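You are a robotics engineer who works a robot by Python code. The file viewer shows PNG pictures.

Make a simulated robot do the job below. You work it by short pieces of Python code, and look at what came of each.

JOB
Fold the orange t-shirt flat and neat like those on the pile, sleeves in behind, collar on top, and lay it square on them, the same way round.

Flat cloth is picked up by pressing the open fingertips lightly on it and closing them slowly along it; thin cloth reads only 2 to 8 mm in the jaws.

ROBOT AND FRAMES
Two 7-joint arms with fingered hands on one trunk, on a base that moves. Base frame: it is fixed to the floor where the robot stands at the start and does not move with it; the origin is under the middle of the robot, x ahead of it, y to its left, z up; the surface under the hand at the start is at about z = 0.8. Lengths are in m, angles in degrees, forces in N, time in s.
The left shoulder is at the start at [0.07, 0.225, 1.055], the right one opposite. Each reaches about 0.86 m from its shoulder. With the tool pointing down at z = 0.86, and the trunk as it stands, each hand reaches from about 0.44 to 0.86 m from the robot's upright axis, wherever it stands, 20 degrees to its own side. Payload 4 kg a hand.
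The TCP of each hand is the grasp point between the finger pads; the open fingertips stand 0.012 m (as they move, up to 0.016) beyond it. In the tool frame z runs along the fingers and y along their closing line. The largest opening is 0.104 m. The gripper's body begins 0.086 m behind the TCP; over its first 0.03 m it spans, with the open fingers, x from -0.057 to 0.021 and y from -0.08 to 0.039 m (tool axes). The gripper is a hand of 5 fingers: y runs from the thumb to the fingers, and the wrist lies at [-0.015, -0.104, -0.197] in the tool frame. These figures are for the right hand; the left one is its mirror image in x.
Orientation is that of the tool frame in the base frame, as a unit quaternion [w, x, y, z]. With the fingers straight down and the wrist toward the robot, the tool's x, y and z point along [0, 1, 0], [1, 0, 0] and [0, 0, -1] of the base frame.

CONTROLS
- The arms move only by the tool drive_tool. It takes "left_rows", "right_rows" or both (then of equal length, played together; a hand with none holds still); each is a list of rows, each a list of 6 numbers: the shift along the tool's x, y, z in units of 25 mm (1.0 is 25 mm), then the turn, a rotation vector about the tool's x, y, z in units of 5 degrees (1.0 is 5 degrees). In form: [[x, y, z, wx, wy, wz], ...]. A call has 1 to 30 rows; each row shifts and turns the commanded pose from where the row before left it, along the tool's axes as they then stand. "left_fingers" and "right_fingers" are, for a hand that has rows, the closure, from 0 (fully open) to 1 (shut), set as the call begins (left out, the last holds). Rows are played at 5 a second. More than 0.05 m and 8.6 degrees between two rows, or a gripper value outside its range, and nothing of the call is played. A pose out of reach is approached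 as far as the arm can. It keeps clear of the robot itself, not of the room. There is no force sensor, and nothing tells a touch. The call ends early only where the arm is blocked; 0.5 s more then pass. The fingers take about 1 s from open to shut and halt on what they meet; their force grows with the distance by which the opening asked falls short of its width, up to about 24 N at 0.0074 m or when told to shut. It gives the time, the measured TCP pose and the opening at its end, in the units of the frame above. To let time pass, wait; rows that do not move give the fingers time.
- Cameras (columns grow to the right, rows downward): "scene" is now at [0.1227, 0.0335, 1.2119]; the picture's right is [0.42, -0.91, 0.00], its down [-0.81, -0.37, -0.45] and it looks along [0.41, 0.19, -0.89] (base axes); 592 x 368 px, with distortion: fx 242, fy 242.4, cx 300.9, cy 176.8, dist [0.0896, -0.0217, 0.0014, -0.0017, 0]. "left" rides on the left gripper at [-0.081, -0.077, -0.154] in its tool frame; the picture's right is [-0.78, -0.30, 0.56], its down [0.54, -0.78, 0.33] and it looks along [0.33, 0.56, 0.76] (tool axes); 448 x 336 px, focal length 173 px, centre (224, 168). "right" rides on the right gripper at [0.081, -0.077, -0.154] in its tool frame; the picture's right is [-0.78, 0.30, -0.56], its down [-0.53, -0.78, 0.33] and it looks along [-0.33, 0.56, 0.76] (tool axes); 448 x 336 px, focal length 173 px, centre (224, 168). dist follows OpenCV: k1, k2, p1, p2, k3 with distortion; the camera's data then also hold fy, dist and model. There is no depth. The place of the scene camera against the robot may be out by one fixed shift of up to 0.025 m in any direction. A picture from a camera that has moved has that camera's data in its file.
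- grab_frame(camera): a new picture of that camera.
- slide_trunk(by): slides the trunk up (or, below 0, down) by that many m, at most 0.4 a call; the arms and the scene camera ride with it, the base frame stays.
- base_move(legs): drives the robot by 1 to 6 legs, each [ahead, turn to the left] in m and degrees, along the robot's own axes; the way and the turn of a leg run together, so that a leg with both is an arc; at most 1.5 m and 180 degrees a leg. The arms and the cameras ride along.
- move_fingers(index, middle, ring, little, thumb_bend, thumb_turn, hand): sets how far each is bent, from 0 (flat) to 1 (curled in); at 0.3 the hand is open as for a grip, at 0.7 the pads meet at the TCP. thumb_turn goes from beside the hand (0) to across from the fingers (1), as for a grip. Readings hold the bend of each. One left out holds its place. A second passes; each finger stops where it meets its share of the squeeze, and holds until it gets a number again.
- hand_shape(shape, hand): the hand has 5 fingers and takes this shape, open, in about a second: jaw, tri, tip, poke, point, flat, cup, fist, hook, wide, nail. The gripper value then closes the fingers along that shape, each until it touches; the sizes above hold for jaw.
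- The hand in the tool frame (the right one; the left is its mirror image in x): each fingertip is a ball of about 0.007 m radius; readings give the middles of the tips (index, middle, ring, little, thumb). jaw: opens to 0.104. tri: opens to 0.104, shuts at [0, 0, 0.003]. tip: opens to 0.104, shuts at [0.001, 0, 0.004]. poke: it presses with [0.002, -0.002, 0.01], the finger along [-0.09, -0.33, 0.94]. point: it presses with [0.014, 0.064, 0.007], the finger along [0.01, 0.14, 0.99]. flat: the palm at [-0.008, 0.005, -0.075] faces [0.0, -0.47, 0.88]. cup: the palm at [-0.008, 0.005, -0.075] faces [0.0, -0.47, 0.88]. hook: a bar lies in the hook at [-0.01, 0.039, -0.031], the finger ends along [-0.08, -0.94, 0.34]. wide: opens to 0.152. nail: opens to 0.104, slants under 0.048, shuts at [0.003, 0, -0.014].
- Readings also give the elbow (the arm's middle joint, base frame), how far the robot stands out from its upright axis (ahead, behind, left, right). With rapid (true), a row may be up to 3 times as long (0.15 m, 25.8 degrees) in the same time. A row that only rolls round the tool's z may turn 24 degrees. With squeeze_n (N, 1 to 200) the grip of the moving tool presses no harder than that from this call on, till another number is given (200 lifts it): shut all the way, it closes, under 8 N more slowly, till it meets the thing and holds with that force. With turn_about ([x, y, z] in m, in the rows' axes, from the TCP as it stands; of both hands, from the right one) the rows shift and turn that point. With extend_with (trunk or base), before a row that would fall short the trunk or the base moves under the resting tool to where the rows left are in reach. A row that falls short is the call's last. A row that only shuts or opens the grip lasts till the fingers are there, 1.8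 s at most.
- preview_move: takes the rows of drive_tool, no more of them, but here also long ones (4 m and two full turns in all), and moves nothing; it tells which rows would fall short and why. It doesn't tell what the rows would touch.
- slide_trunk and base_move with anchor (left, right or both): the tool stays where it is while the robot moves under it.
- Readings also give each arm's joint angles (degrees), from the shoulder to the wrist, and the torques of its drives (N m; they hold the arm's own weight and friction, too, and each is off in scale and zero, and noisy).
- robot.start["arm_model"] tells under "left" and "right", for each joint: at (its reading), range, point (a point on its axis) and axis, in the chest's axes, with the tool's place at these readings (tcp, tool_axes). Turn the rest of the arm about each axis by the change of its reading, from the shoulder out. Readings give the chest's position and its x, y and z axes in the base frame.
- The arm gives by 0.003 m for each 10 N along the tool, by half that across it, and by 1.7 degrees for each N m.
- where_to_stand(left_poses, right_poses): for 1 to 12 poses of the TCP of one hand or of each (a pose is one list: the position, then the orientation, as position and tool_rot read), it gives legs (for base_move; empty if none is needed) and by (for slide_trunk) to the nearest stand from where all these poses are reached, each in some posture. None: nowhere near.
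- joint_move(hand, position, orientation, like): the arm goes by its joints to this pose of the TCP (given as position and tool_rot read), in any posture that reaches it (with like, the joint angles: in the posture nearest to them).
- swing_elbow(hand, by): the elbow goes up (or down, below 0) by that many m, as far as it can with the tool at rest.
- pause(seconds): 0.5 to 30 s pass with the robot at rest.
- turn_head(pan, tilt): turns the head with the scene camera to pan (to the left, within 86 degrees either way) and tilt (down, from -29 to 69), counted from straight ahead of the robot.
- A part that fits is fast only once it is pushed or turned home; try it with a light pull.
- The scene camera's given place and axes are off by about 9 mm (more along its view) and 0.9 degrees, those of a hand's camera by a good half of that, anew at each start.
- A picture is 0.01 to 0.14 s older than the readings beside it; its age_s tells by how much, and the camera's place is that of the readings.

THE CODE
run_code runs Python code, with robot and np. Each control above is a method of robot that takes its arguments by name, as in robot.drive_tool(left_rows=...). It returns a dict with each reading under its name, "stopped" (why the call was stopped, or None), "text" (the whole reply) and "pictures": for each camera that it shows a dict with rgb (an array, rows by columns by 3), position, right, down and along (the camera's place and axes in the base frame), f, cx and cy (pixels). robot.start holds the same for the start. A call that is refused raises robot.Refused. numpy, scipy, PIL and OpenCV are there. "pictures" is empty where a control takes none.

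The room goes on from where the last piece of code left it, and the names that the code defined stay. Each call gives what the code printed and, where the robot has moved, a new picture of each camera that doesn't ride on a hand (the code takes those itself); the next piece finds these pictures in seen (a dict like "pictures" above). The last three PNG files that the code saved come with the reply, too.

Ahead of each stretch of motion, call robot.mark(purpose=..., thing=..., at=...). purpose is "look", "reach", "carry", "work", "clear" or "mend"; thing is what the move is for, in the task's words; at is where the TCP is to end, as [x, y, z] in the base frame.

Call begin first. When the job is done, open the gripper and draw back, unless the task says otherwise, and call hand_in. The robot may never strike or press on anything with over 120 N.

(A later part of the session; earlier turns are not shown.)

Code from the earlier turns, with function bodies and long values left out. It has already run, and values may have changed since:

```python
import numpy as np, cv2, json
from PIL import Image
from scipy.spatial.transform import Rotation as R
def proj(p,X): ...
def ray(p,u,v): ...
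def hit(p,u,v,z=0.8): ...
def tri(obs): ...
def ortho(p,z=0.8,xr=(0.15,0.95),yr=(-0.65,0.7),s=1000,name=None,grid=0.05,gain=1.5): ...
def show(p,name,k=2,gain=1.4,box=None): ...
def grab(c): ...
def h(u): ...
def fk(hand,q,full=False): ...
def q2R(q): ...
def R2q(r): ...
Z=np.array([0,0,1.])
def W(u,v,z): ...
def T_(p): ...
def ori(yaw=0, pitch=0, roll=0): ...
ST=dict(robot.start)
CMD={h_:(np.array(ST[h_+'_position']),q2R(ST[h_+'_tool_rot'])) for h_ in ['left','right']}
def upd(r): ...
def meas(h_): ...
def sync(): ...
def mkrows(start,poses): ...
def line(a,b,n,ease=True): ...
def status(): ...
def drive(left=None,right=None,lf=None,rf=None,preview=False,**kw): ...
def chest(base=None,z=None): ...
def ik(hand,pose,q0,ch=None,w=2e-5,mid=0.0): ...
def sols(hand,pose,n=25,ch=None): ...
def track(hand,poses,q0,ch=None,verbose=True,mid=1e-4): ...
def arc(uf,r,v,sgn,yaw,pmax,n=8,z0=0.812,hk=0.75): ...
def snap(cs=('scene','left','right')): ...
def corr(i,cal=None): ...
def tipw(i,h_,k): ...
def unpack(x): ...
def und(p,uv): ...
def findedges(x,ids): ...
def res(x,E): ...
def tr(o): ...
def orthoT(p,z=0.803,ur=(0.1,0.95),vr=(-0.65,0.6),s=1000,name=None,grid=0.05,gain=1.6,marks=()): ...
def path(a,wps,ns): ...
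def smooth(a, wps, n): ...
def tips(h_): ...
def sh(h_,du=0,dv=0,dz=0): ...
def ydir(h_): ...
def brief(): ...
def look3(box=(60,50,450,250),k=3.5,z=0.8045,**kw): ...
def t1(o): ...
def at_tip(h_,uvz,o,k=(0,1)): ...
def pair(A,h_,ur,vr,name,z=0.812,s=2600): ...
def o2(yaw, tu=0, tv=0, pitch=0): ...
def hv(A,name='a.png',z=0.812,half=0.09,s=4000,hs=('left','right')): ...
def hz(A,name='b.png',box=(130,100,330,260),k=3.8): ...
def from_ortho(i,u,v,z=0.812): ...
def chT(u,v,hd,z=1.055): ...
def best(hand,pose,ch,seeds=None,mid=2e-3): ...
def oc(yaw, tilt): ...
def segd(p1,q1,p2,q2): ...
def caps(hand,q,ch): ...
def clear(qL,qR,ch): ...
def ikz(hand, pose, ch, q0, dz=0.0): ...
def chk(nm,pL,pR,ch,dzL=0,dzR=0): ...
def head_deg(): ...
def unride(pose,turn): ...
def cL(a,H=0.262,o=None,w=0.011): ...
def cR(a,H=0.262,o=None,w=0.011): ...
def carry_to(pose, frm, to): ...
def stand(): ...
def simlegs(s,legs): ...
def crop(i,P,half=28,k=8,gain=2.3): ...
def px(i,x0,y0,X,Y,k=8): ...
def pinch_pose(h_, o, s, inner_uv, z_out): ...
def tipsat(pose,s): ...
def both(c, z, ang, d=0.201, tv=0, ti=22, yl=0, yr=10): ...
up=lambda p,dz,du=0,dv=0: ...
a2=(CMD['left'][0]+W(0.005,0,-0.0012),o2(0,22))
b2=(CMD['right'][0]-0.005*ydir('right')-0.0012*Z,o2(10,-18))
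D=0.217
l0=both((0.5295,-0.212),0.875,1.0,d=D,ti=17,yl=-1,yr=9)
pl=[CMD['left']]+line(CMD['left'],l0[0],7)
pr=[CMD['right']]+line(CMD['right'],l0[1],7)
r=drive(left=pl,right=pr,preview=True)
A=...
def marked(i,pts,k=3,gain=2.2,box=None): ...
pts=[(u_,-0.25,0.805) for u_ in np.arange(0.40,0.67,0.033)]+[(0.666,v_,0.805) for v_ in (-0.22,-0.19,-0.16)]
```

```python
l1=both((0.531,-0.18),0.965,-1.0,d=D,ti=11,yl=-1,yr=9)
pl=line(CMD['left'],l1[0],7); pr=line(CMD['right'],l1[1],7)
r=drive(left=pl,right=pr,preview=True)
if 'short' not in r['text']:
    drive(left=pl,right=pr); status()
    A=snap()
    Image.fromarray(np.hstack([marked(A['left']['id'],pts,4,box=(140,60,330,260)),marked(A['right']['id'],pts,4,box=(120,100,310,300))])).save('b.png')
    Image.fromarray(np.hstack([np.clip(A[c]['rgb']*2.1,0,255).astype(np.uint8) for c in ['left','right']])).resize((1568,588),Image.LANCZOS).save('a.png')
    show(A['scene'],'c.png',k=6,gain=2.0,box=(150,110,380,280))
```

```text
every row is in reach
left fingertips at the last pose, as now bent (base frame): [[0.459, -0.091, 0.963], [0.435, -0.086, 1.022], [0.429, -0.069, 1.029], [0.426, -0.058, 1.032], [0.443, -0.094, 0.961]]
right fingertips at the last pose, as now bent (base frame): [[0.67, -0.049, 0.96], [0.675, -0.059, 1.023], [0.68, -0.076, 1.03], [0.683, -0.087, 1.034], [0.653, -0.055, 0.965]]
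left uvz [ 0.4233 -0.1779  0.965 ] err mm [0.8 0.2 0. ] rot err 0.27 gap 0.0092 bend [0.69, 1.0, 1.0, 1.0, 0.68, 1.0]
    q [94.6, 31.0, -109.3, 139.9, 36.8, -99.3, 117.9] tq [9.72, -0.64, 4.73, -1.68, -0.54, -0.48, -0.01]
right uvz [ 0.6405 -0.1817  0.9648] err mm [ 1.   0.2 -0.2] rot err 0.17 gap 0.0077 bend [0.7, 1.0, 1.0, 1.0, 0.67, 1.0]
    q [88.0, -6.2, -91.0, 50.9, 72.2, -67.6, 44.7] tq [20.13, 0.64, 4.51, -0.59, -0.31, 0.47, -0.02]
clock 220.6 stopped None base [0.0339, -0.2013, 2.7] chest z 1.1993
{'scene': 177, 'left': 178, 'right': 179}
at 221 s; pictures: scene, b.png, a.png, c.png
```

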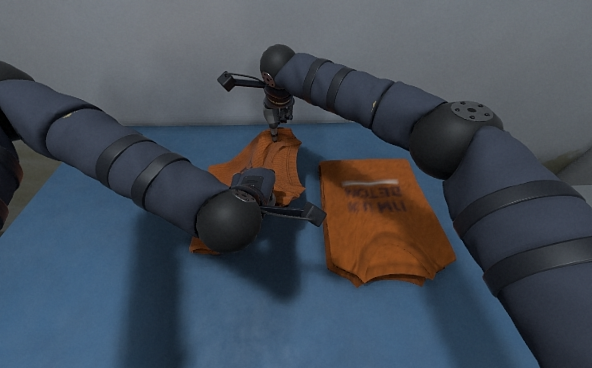

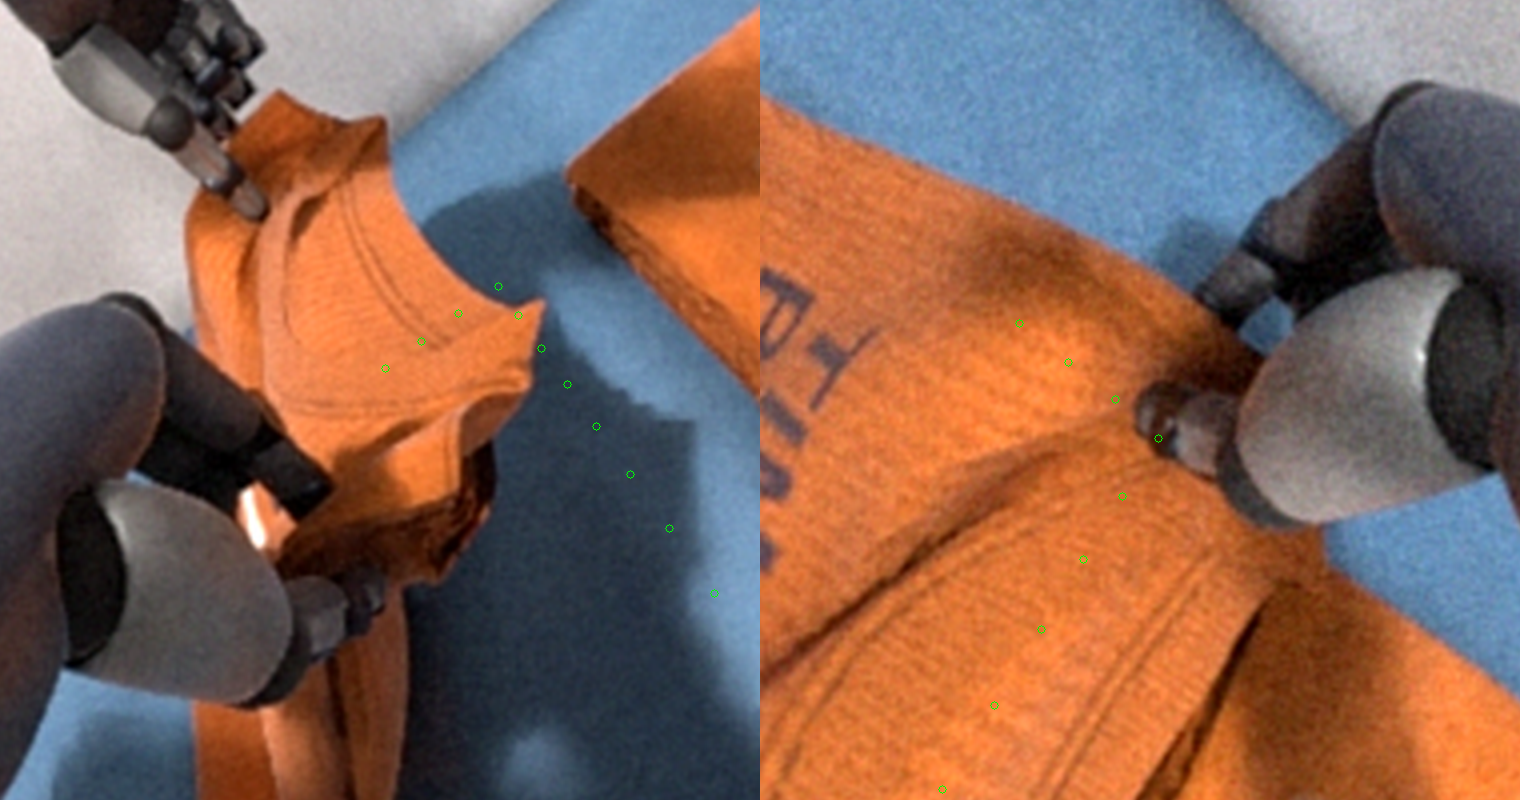

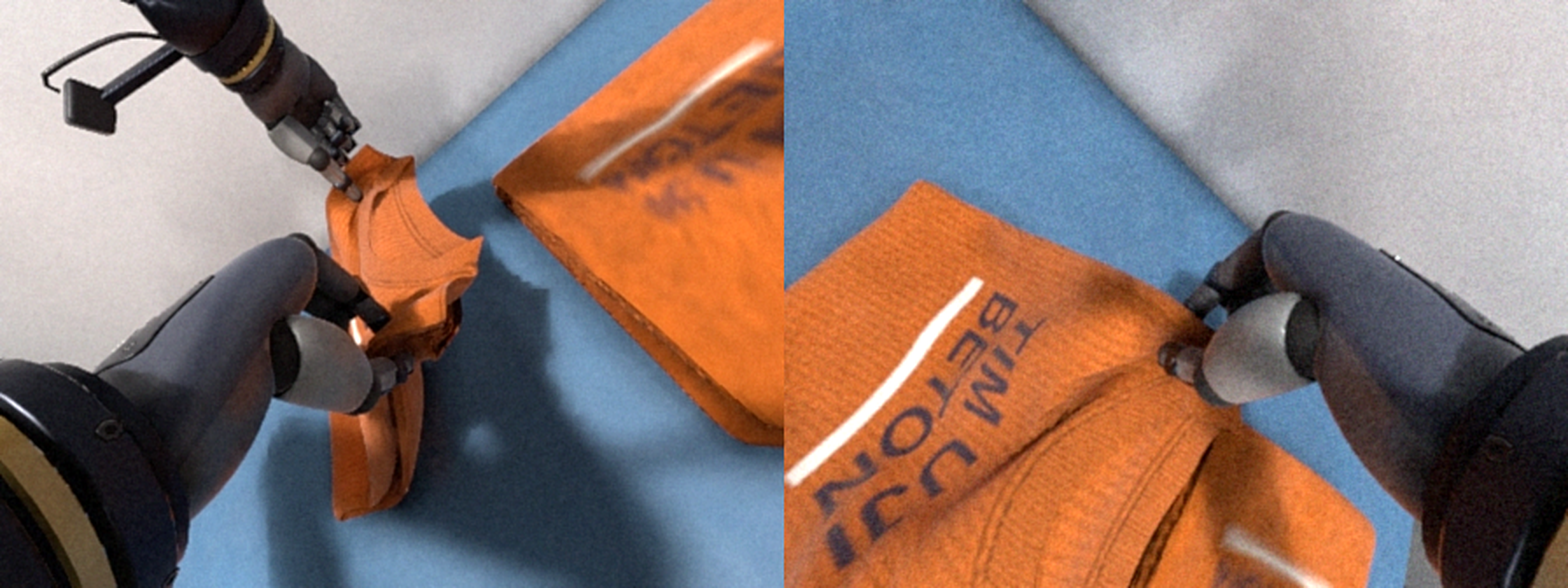

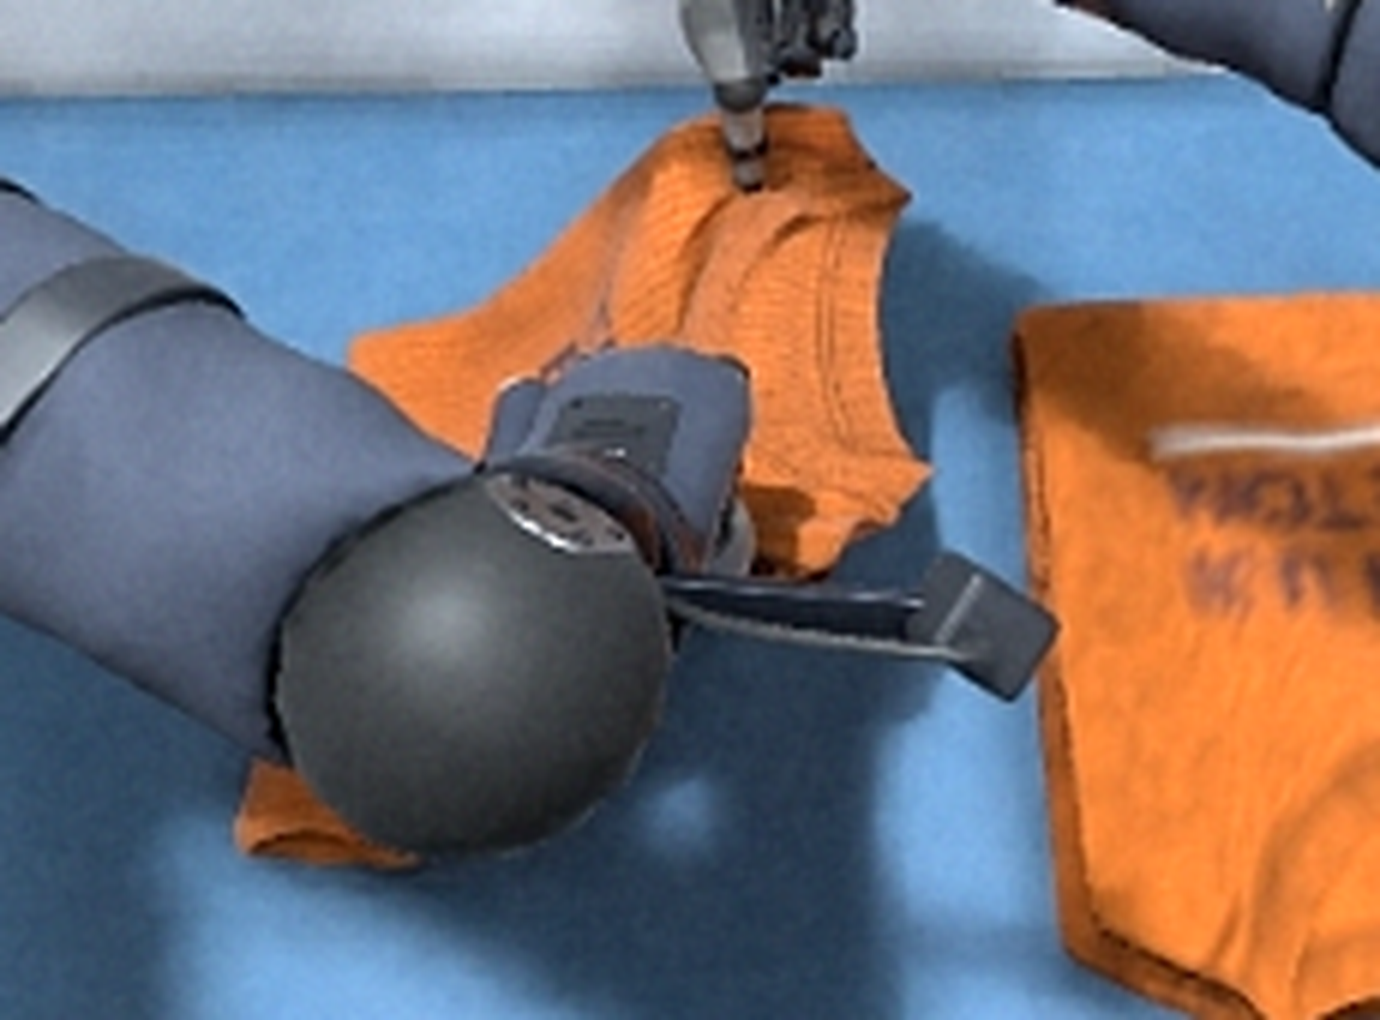

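```python
wp=[both(*a,d=D,**k) for a,k in [
 (((0.540,-0.18),1.08,-13),dict(ti=6,yl=-1,yr=9)),(((0.547,-0.21),1.175,-27),dict(ti=8,yl=-1,yr=9)),(((0.578,-0.32),1.205,-56),dict(ti=12,yl=0,yr=10)),
 (((0.635,-0.451),1.195,-88.6),dict(tv=5,ti=14,yl=1,yr=11))]]
pl=smooth(CMD['left'],[w[0] for w in wp],30); pr=smooth(CMD['right'],[w[1] for w in wp],30)
# keep the two pinches a fixed way apart all along
P=[]
cs=smooth(((CMD['left'][0]+CMD['right'][0])/2,R.from_euler('z',-1,degrees=True)),[((w[0][0]+w[1][0])/2,R.from_euler('z',a,degrees=True)) for w,a in zip(wp,(-13,-27,-56,-88.6))],30)
angs=np.array([c[1].as_euler('zyx',degrees=True)[0] for c in cs]); kn=[1,13,27,56,88.6]
for c,a in zip(cs,angs):
    t=T_(c[0]); f=lambda y:float(np.interp(-a,kn,y))
    P.append(both(t[:2],t[2],a,d=D,ti=f([11,6,8,12,14]),tv=f([0,0,0,0,5]),yl=f([-1,-1,-1,0,1]),yr=f([9,9,9,10,11])))
pl=[p[0] for p in P]; pr=[p[1] for p in P]
print(np.abs(np.array(mkrows(CMD['left'],pl))).max(0).round(2),np.abs(np.array(mkrows(CMD['right'],pr))).max(0).round(2))
r=drive(left=pl,right=pr,preview=True)
if 'short' not in r['text']:
    drive(left=pl,right=pr); status()
    A=snap()
    Image.fromarray(np.hstack([np.clip(A[c]['rgb']*2.1,0,255).astype(np.uint8) for c in ['left','right']])).resize((1568,588),Image.LANCZOS).save('a.png')
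    show(A['scene'],'c.png',k=5,gain=2.0,box=(260,20,540,300))
```

```text
[0.31 0.73 0.89 0.16 0.17 0.86] [0.89 0.55 0.92 0.16 0.28 0.86]
every row is in reach
left fingertips at the last pose, as now bent (base frame): [[0.689, -0.221, 1.194], [0.687, -0.193, 1.252], [0.703, -0.186, 1.259], [0.713, -0.182, 1.264], [0.686, -0.204, 1.191]]
right fingertips at the last pose, as now bent (base frame): [[0.739, -0.429, 1.191], [0.725, -0.44, 1.252], [0.708, -0.447, 1.257], [0.696, -0.45, 1.259], [0.73, -0.414, 1.195]]
left uvz [ 0.6338 -0.3424  1.1945] err mm [ 1.4  0.1 -0.5] rot err 0.19 gap 0.009 bend [0.69, 1.0, 1.0, 1.0, 0.68, 1.0]
    q [98.9, 12.8, -72.9, 52.5, 114.0, -67.5, -41.8] tq [16.68, 0.28, 5.8, -1.71, 0.61, 0.85, 0.01]
right uvz [ 0.6371 -0.5595  1.1947] err mm [-0.5 -0.  -0.3] rot err 0.21 gap 0.0076 bend [0.7, 1.0, 1.0, 1.0, 0.67, 1.0]
    q [110.7, 23.3, -90.7, 50.2, 74.4, -102.6, 92.4] tq [21.12, -1.11, 3.9, -1.53, -0.62, 0.22, -0.01]
clock 228.1 stopped None base [0.0339, -0.2013, 2.7] chest z 1.1987
{'scene': 180, 'left': 181, 'right': 182}
at 228 s; pictures: scene, a.png, c.png
```

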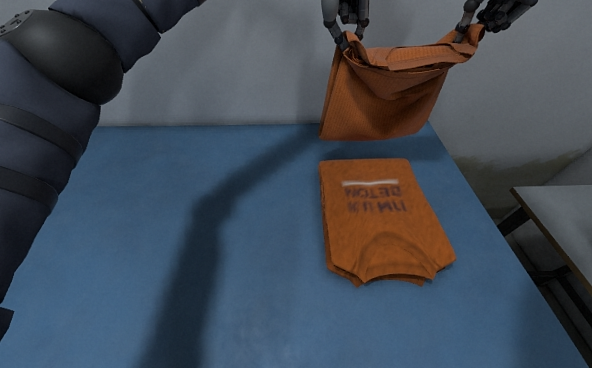

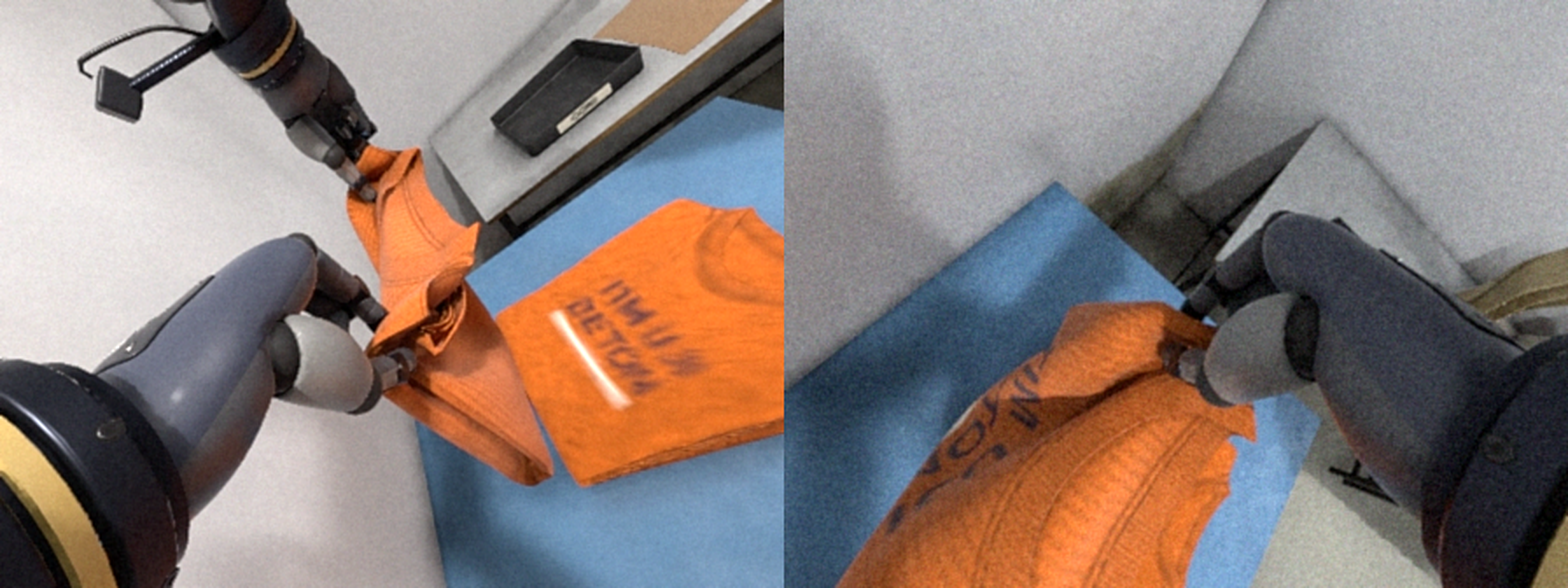

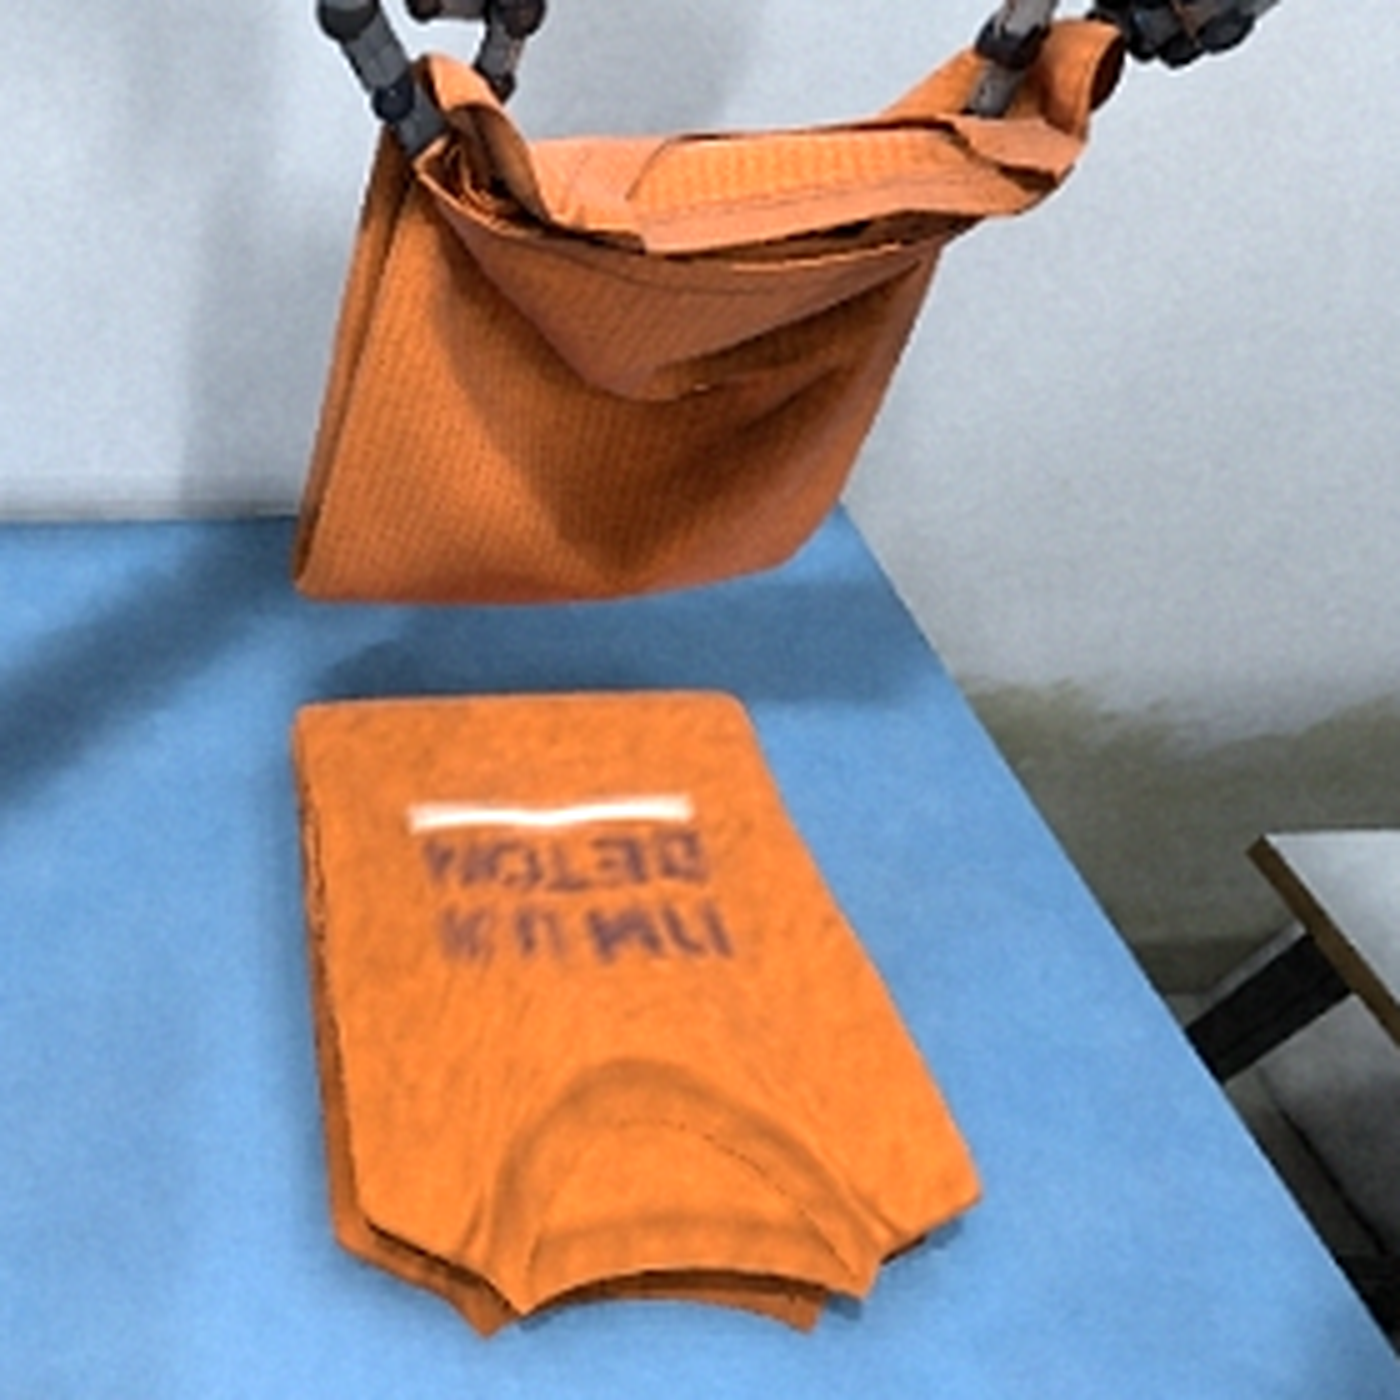

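```python
B=snap()
print('swing',np.abs(B['scene']['rgb'].astype(float)-A['scene']['rgb']).mean())
A=B
i_s,i_l,i_r=A['scene']['id'],A['left']['id'],A['right']['id']
Image.fromarray(np.hstack([crop(i_s,W(0.65,-0.32,0.91),half=30),crop(i_l,W(0.65,-0.32,0.91),half=30),crop(i_s,W(0.65,-0.58,0.91),half=30)])).save('a.png')
show(A['left'],'b.png',k=6,gain=2.1,box=(190,70,380,300))
show(A['right'],'c.png',k=4,gain=2.1,box=(0,130,300,336))
```

```text
{'scene': 183, 'left': 184, 'right': 185}
swing 1.328354509400705
at 229 s; pictures: a.png, b.png, c.png
```

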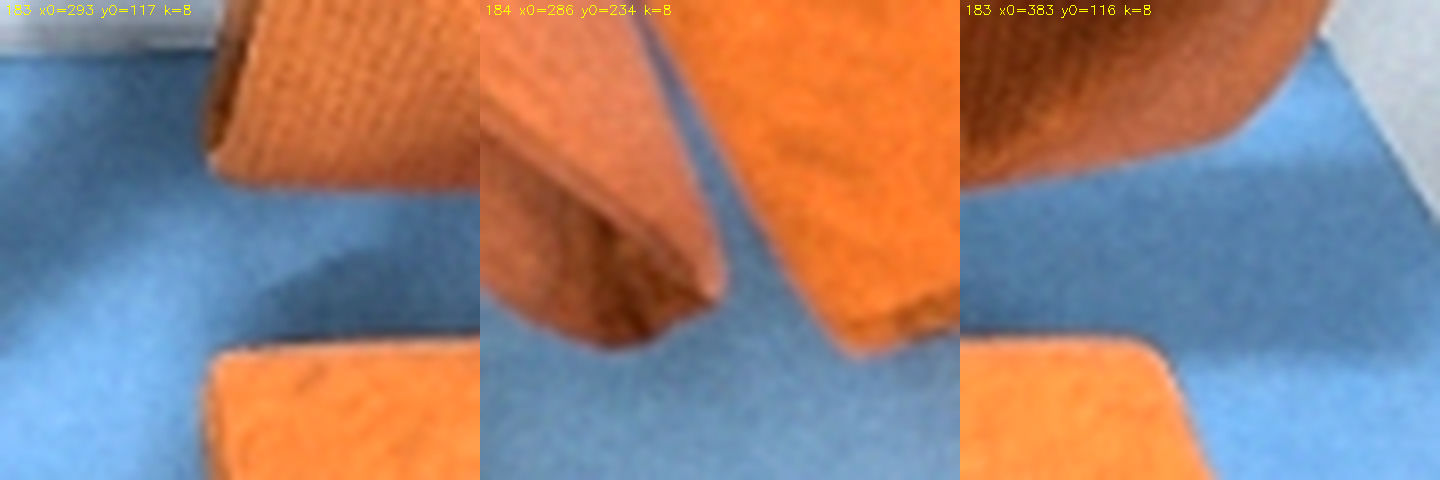

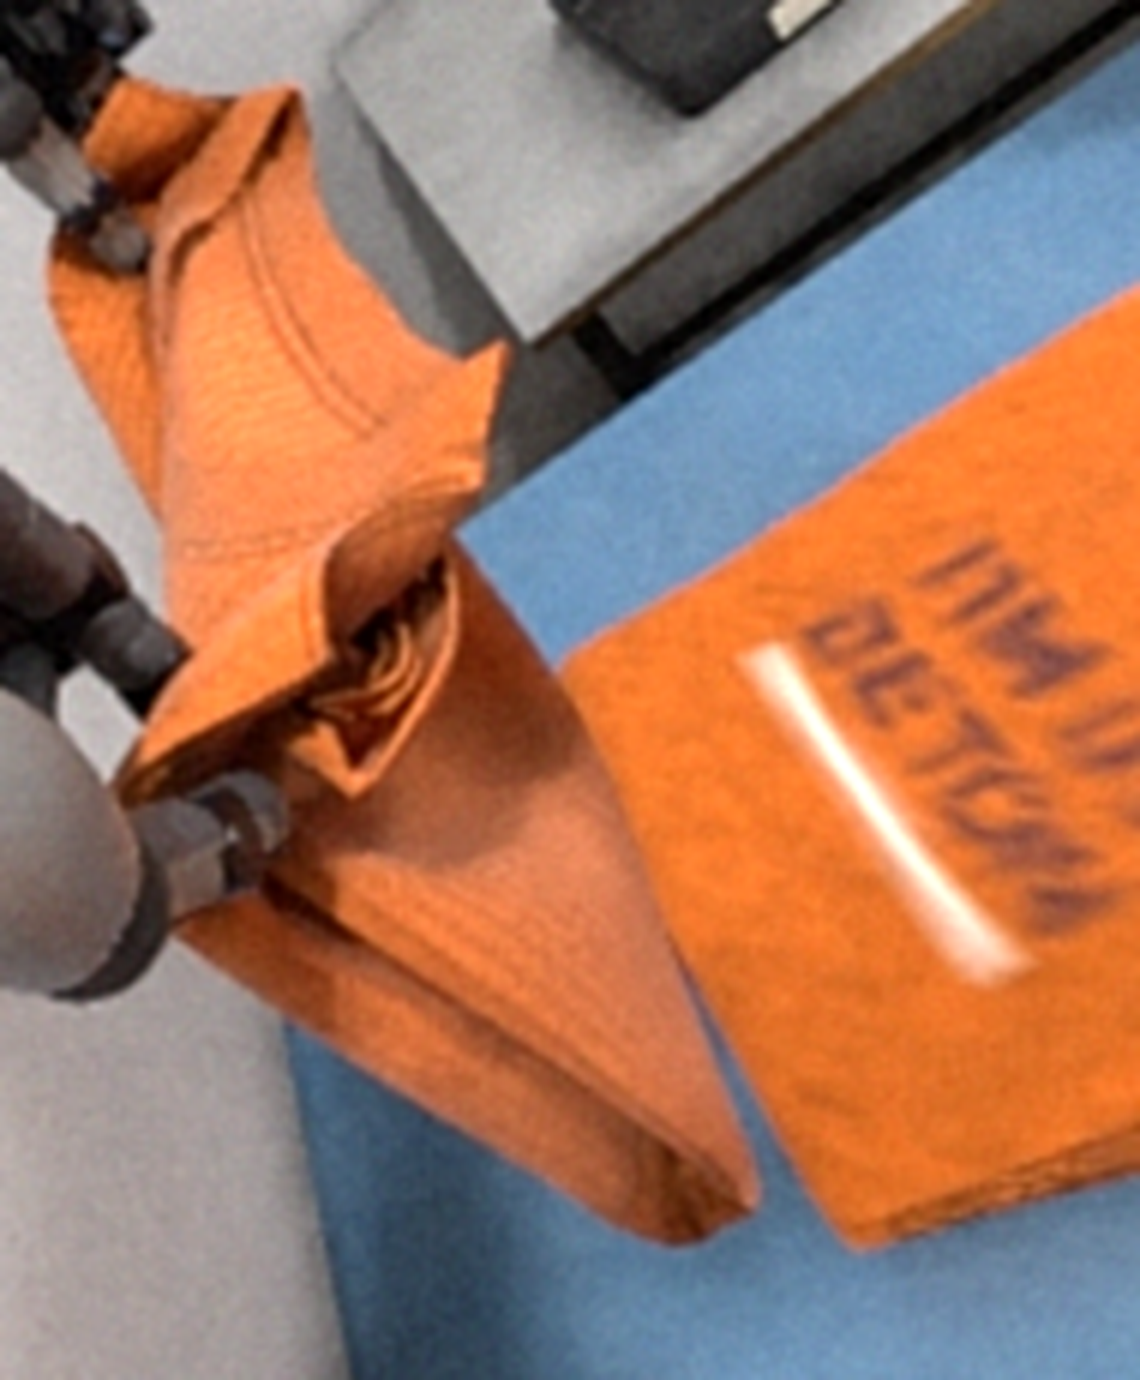

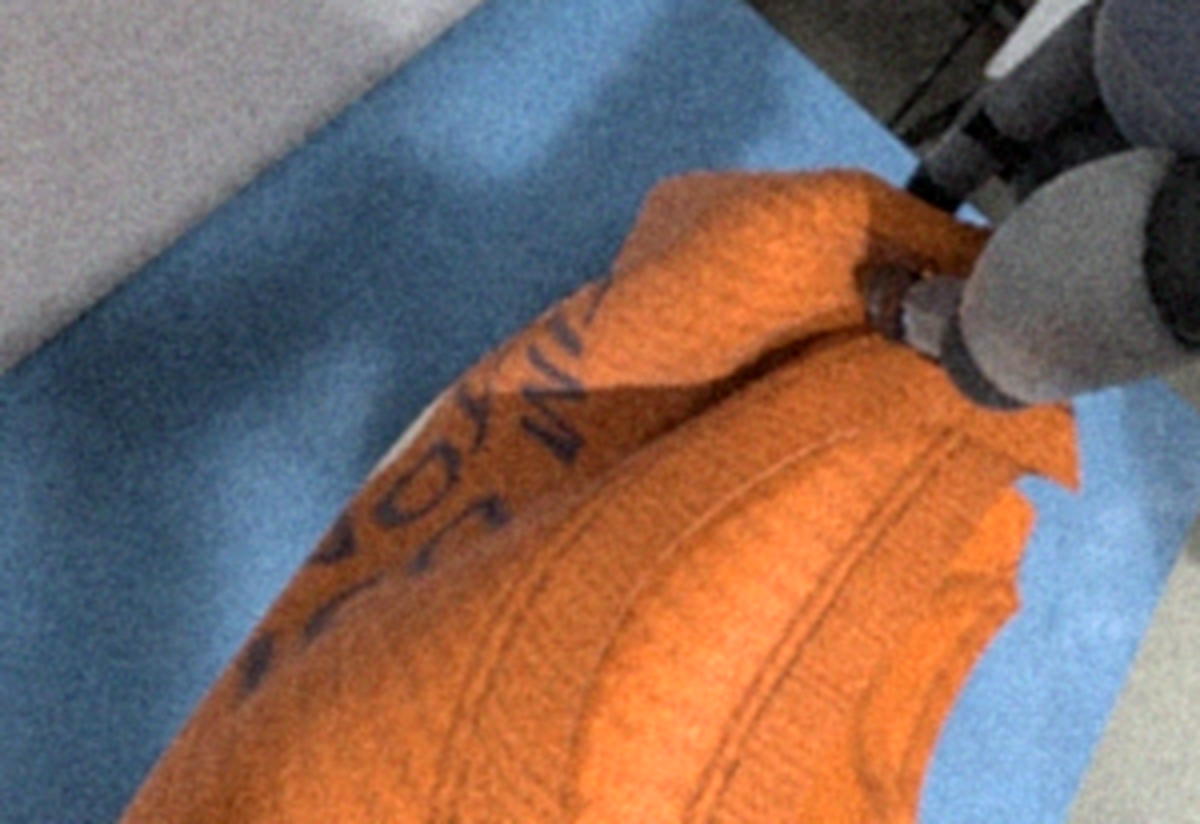

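```python
print('corner L',t1([px(183,293,117,212,168),px(184,286,234,715-480,298)]))
print('pile far L',t1([px(183,293,117,212,358),px(184,286,234,850-480,345)]))
for z in (0.90,0.91,0.92):
    print(z,[T_(hit(corr(183),*px(183,*a)[1:],z=z)).round(3) for a in [(293,117,225,185),(293,117,470,190),(383,116,5,190),(383,116,1225-960,140)]])
print('pile',[T_(hit(corr(183),*px(183,*a)[1:],z=0.853)).round(3) for a in [(293,117,215,355),(293,117,470,338),(383,116,5,336),(383,116,1155-960,345)]])
```

```text
corner L (array([ 0.6451, -0.303 ,  0.9538]), array([0.0001, 0.0001]))
pile far L (array([ 0.6461, -0.306 ,  0.8578]), array([0.0033, 0.0033]))
0.9 [array([ 0.698, -0.315,  0.9  ]), array([ 0.693, -0.409,  0.9  ]), array([ 0.695, -0.506,  0.9  ]), array([ 0.721, -0.612,  0.9  ])]
0.91 [array([ 0.686, -0.314,  0.91 ]), array([ 0.682, -0.405,  0.91 ]), array([ 0.684, -0.5  ,  0.91 ]), array([ 0.709, -0.604,  0.91 ])]
0.92 [array([ 0.675, -0.312,  0.92 ]), array([ 0.67 , -0.402,  0.92 ]), array([ 0.672, -0.495,  0.92 ]), array([ 0.697, -0.597,  0.92 ])]
pile [array([ 0.653, -0.311,  0.853]), array([ 0.66 , -0.411,  0.853]), array([ 0.664, -0.511,  0.853]), array([ 0.657, -0.582,  0.853])]
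at 229 s; pictures: none, as the robot has not moved
```

```python
from scipy.interpolate import PchipInterpolator
def laypath(keys,n):
    K=np.array(keys,float); d=np.r_[0,np.cumsum(np.linalg.norm(np.diff(K[:,:3],axis=0),axis=1))]; d/=d[-1]
    f=PchipInterpolator(d,K); ts=np.arange(1,n+1)/n; ts=np.clip(0.5*ts+0.5*(0.5-0.5*np.cos(np.pi*ts)),0,1)
    P=[both(k[:2],k[2],k[3],d=k[4],tv=k[5],ti=k[6],yl=1,yr=11) for k in f(ts)]
    return [p[0] for p in P],[p[1] for p in P]
k0=(0.635,-0.451,1.195,-88.6,D,5,14)
k1=(0.622,-0.451,1.125,-88.6,D,5,14); k2=(0.585,-0.4515,1.09,-88.6,D,6,14); k3=(0.53,-0.452,1.058,-88.6,D,7,14)
pl,pr=laypath([k0,k1,k2,k3],14)
r=drive(left=pl,right=pr,preview=True)
def lookp(A,z=0.86):
    Image.fromarray(np.hstack([np.clip(A[c]['rgb']*2.1,0,255).astype(np.uint8) for c in ['left','right']])).resize((1568,588),Image.LANCZOS).save('a.png')
    show(A['scene'],'b.png',k=5,gain=2.0,box=(260,60,540,310))
    PO=[(0.654,-0.312),(0.660,-0.583),(0.345,-0.594),(0.302,-0.525),(0.295,-0.38),(0.333,-0.315)]
    ims=[orthoT(corr(A[c]['id']),z=z,ur=(0.25,0.72),vr=(-0.65,-0.25),s=1300,gain=2.0,marks=[PO]) for c in ('scene','left','right')]
    Image.fromarray(np.hstack(ims)).save('c.png')
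if 'short' not in r['text']:
    robot.mark(purpose='carry',thing='folded orange t-shirt onto the pile',at=W(0.375,-0.345,0.88).tolist())
    drive(left=pl,right=pr); status()
    A=snap(); lookp(A)
```

```text
every row is in reach
left fingertips at the last pose, as now bent (base frame): [[0.587, -0.242, 1.057], [0.583, -0.215, 1.115], [0.598, -0.208, 1.123], [0.608, -0.204, 1.128], [0.582, -0.226, 1.053]]
right fingertips at the last pose, as now bent (base frame): [[0.636, -0.451, 1.054], [0.62, -0.462, 1.114], [0.603, -0.468, 1.118], [0.591, -0.472, 1.121], [0.626, -0.436, 1.058]]
left uvz [ 0.5287 -0.3429  1.0572] err mm [ 1.3  0.6 -0.8] rot err 0.36 gap 0.009 bend [0.69, 1.0, 1.0, 1.0, 0.68, 1.0]
    q [87.4, 27.7, -82.1, 93.2, 97.7, -46.0, -20.9] tq [13.52, -0.53, 8.06, -2.18, 0.33, 0.93, -0.02]
right uvz [ 0.5322 -0.56    1.058 ] err mm [-0.5  0.4  0. ] rot err 0.13 gap 0.0076 bend [0.7, 1.0, 1.0, 1.0, 0.67, 1.0]
    q [101.1, 47.6, -93.2, 97.2, 71.9, -97.7, 118.3] tq [16.51, -0.9, 6.13, -1.77, -0.46, -0.23, -0.02]
clock 231.9 stopped None base [0.0339, -0.2013, 2.7] chest z 1.1987
{'scene': 186, 'left': 187, 'right': 188}
at 232 s; pictures: scene, a.png, b.png, c.png
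```

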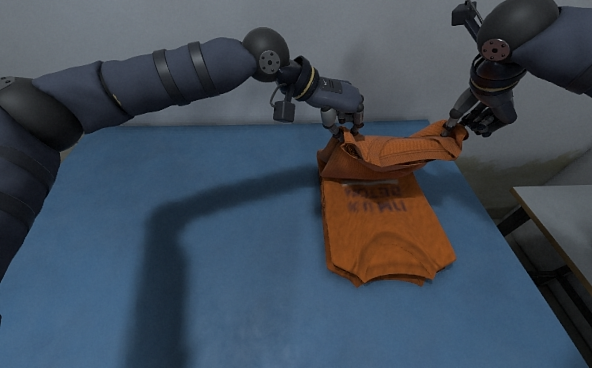

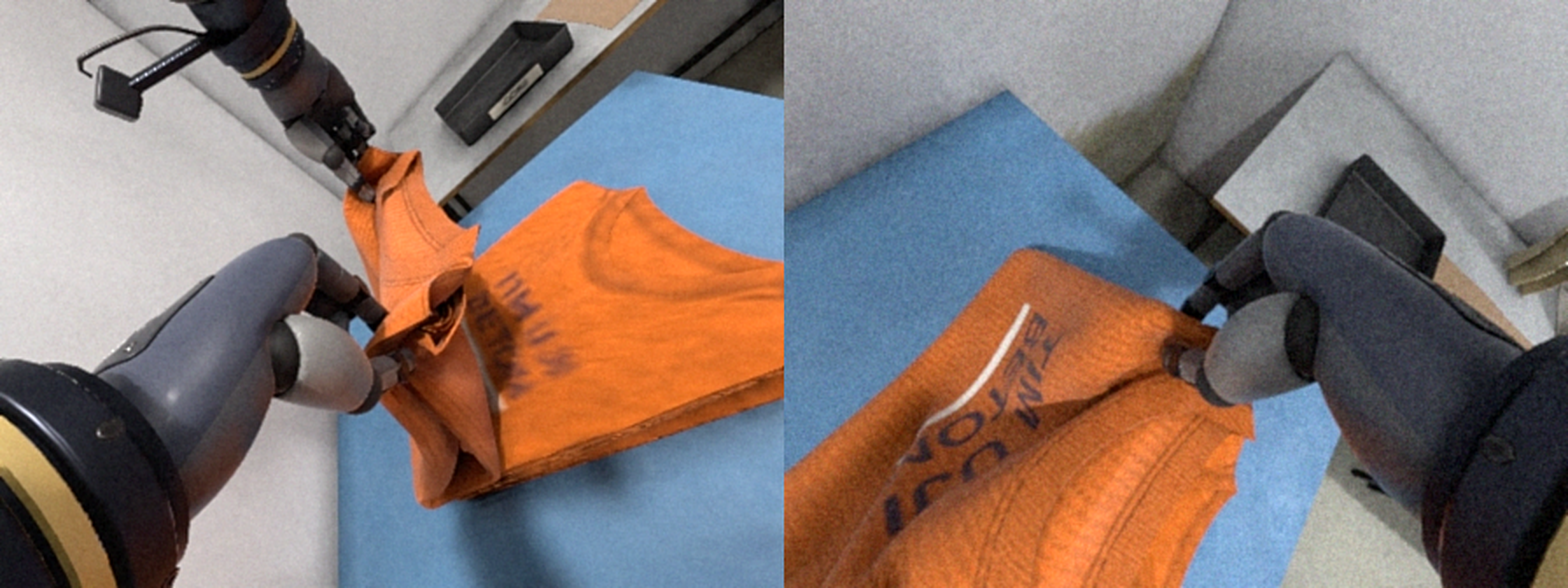

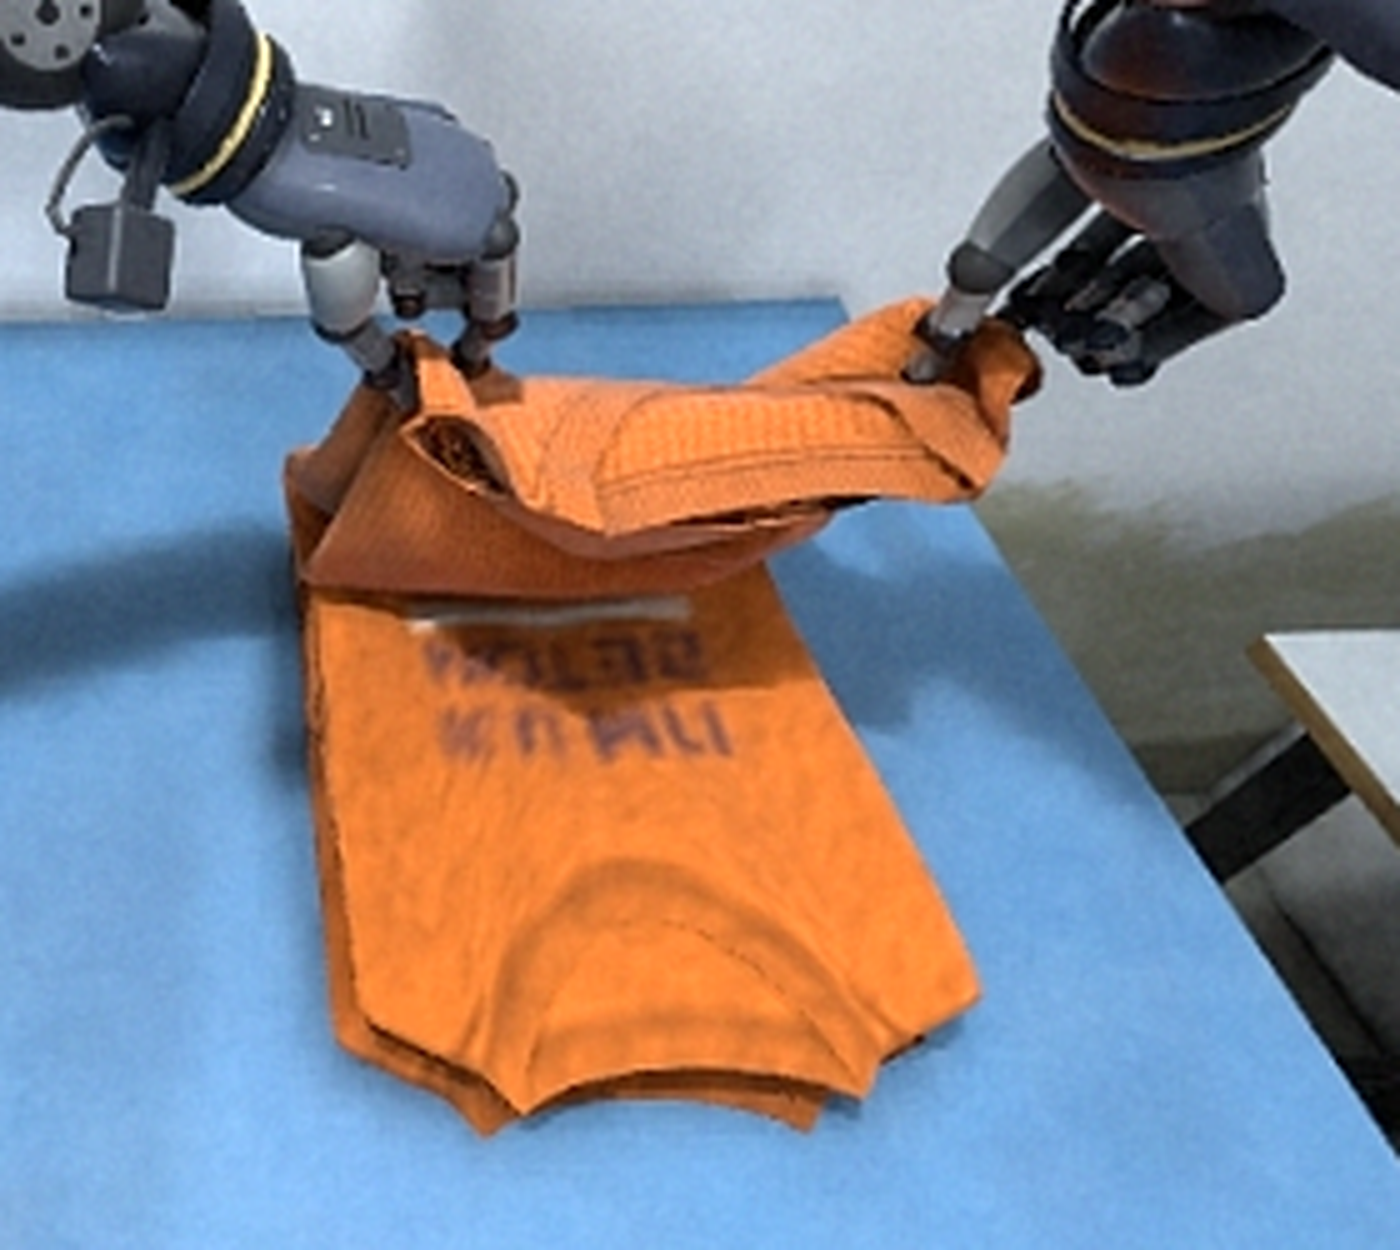

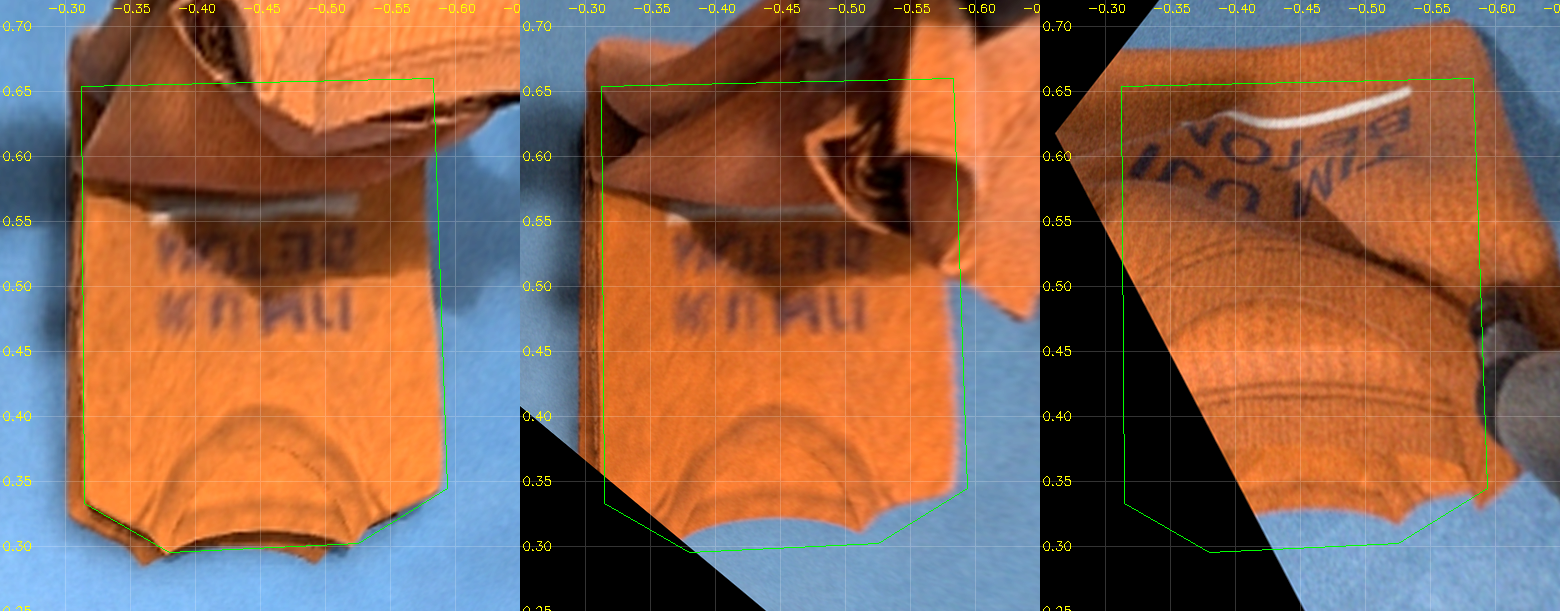

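```python
k4=(0.455,-0.453,1.03,-90,D,8,14)
pl,pr=laypath([k3,k4],8)
r=drive(left=pl,right=pr,preview=True)
if 'short' not in r['text']:
    drive(left=pl,right=pr); status()
    A=snap(); lookp(A,z=0.87)
```

```text
every row is in reach
left fingertips at the last pose, as now bent (base frame): [[0.516, -0.257, 1.029], [0.511, -0.231, 1.087], [0.527, -0.223, 1.095], [0.537, -0.22, 1.101], [0.512, -0.241, 1.026]]
right fingertips at the last pose, as now bent (base frame): [[0.56, -0.467, 1.026], [0.542, -0.478, 1.086], [0.525, -0.484, 1.09], [0.513, -0.488, 1.092], [0.55, -0.452, 1.03]]
left uvz [ 0.4566 -0.3441  1.0293] err mm [ 1.6  0.4 -0.7] rot err 0.32 gap 0.009 bend [0.69, 1.0, 1.0, 1.0, 0.68, 1.0]
    q [88.0, 30.9, -88.3, 108.8, 84.6, -39.5, -4.8] tq [12.18, 0.14, 7.66, -2.01, 0.22, 1.0, -0.08]
right uvz [ 0.4546 -0.561   1.0304] err mm [-0.4  0.5  0.4] rot err 0.35 gap 0.0076 bend [0.7, 1.0, 1.0, 1.0, 0.67, 1.0]
    q [98.5, 58.4, -92.8, 116.3, 70.2, -99.6, 128.4] tq [13.61, -1.27, 5.65, -1.1, -0.62, -0.36, 0.08]
clock 234.7 stopped None base [0.0339, -0.2013, 2.7] chest z 1.199
{'scene': 189, 'left': 190, 'right': 191}
at 235 s; pictures: scene, a.png, b.png, c.png
```

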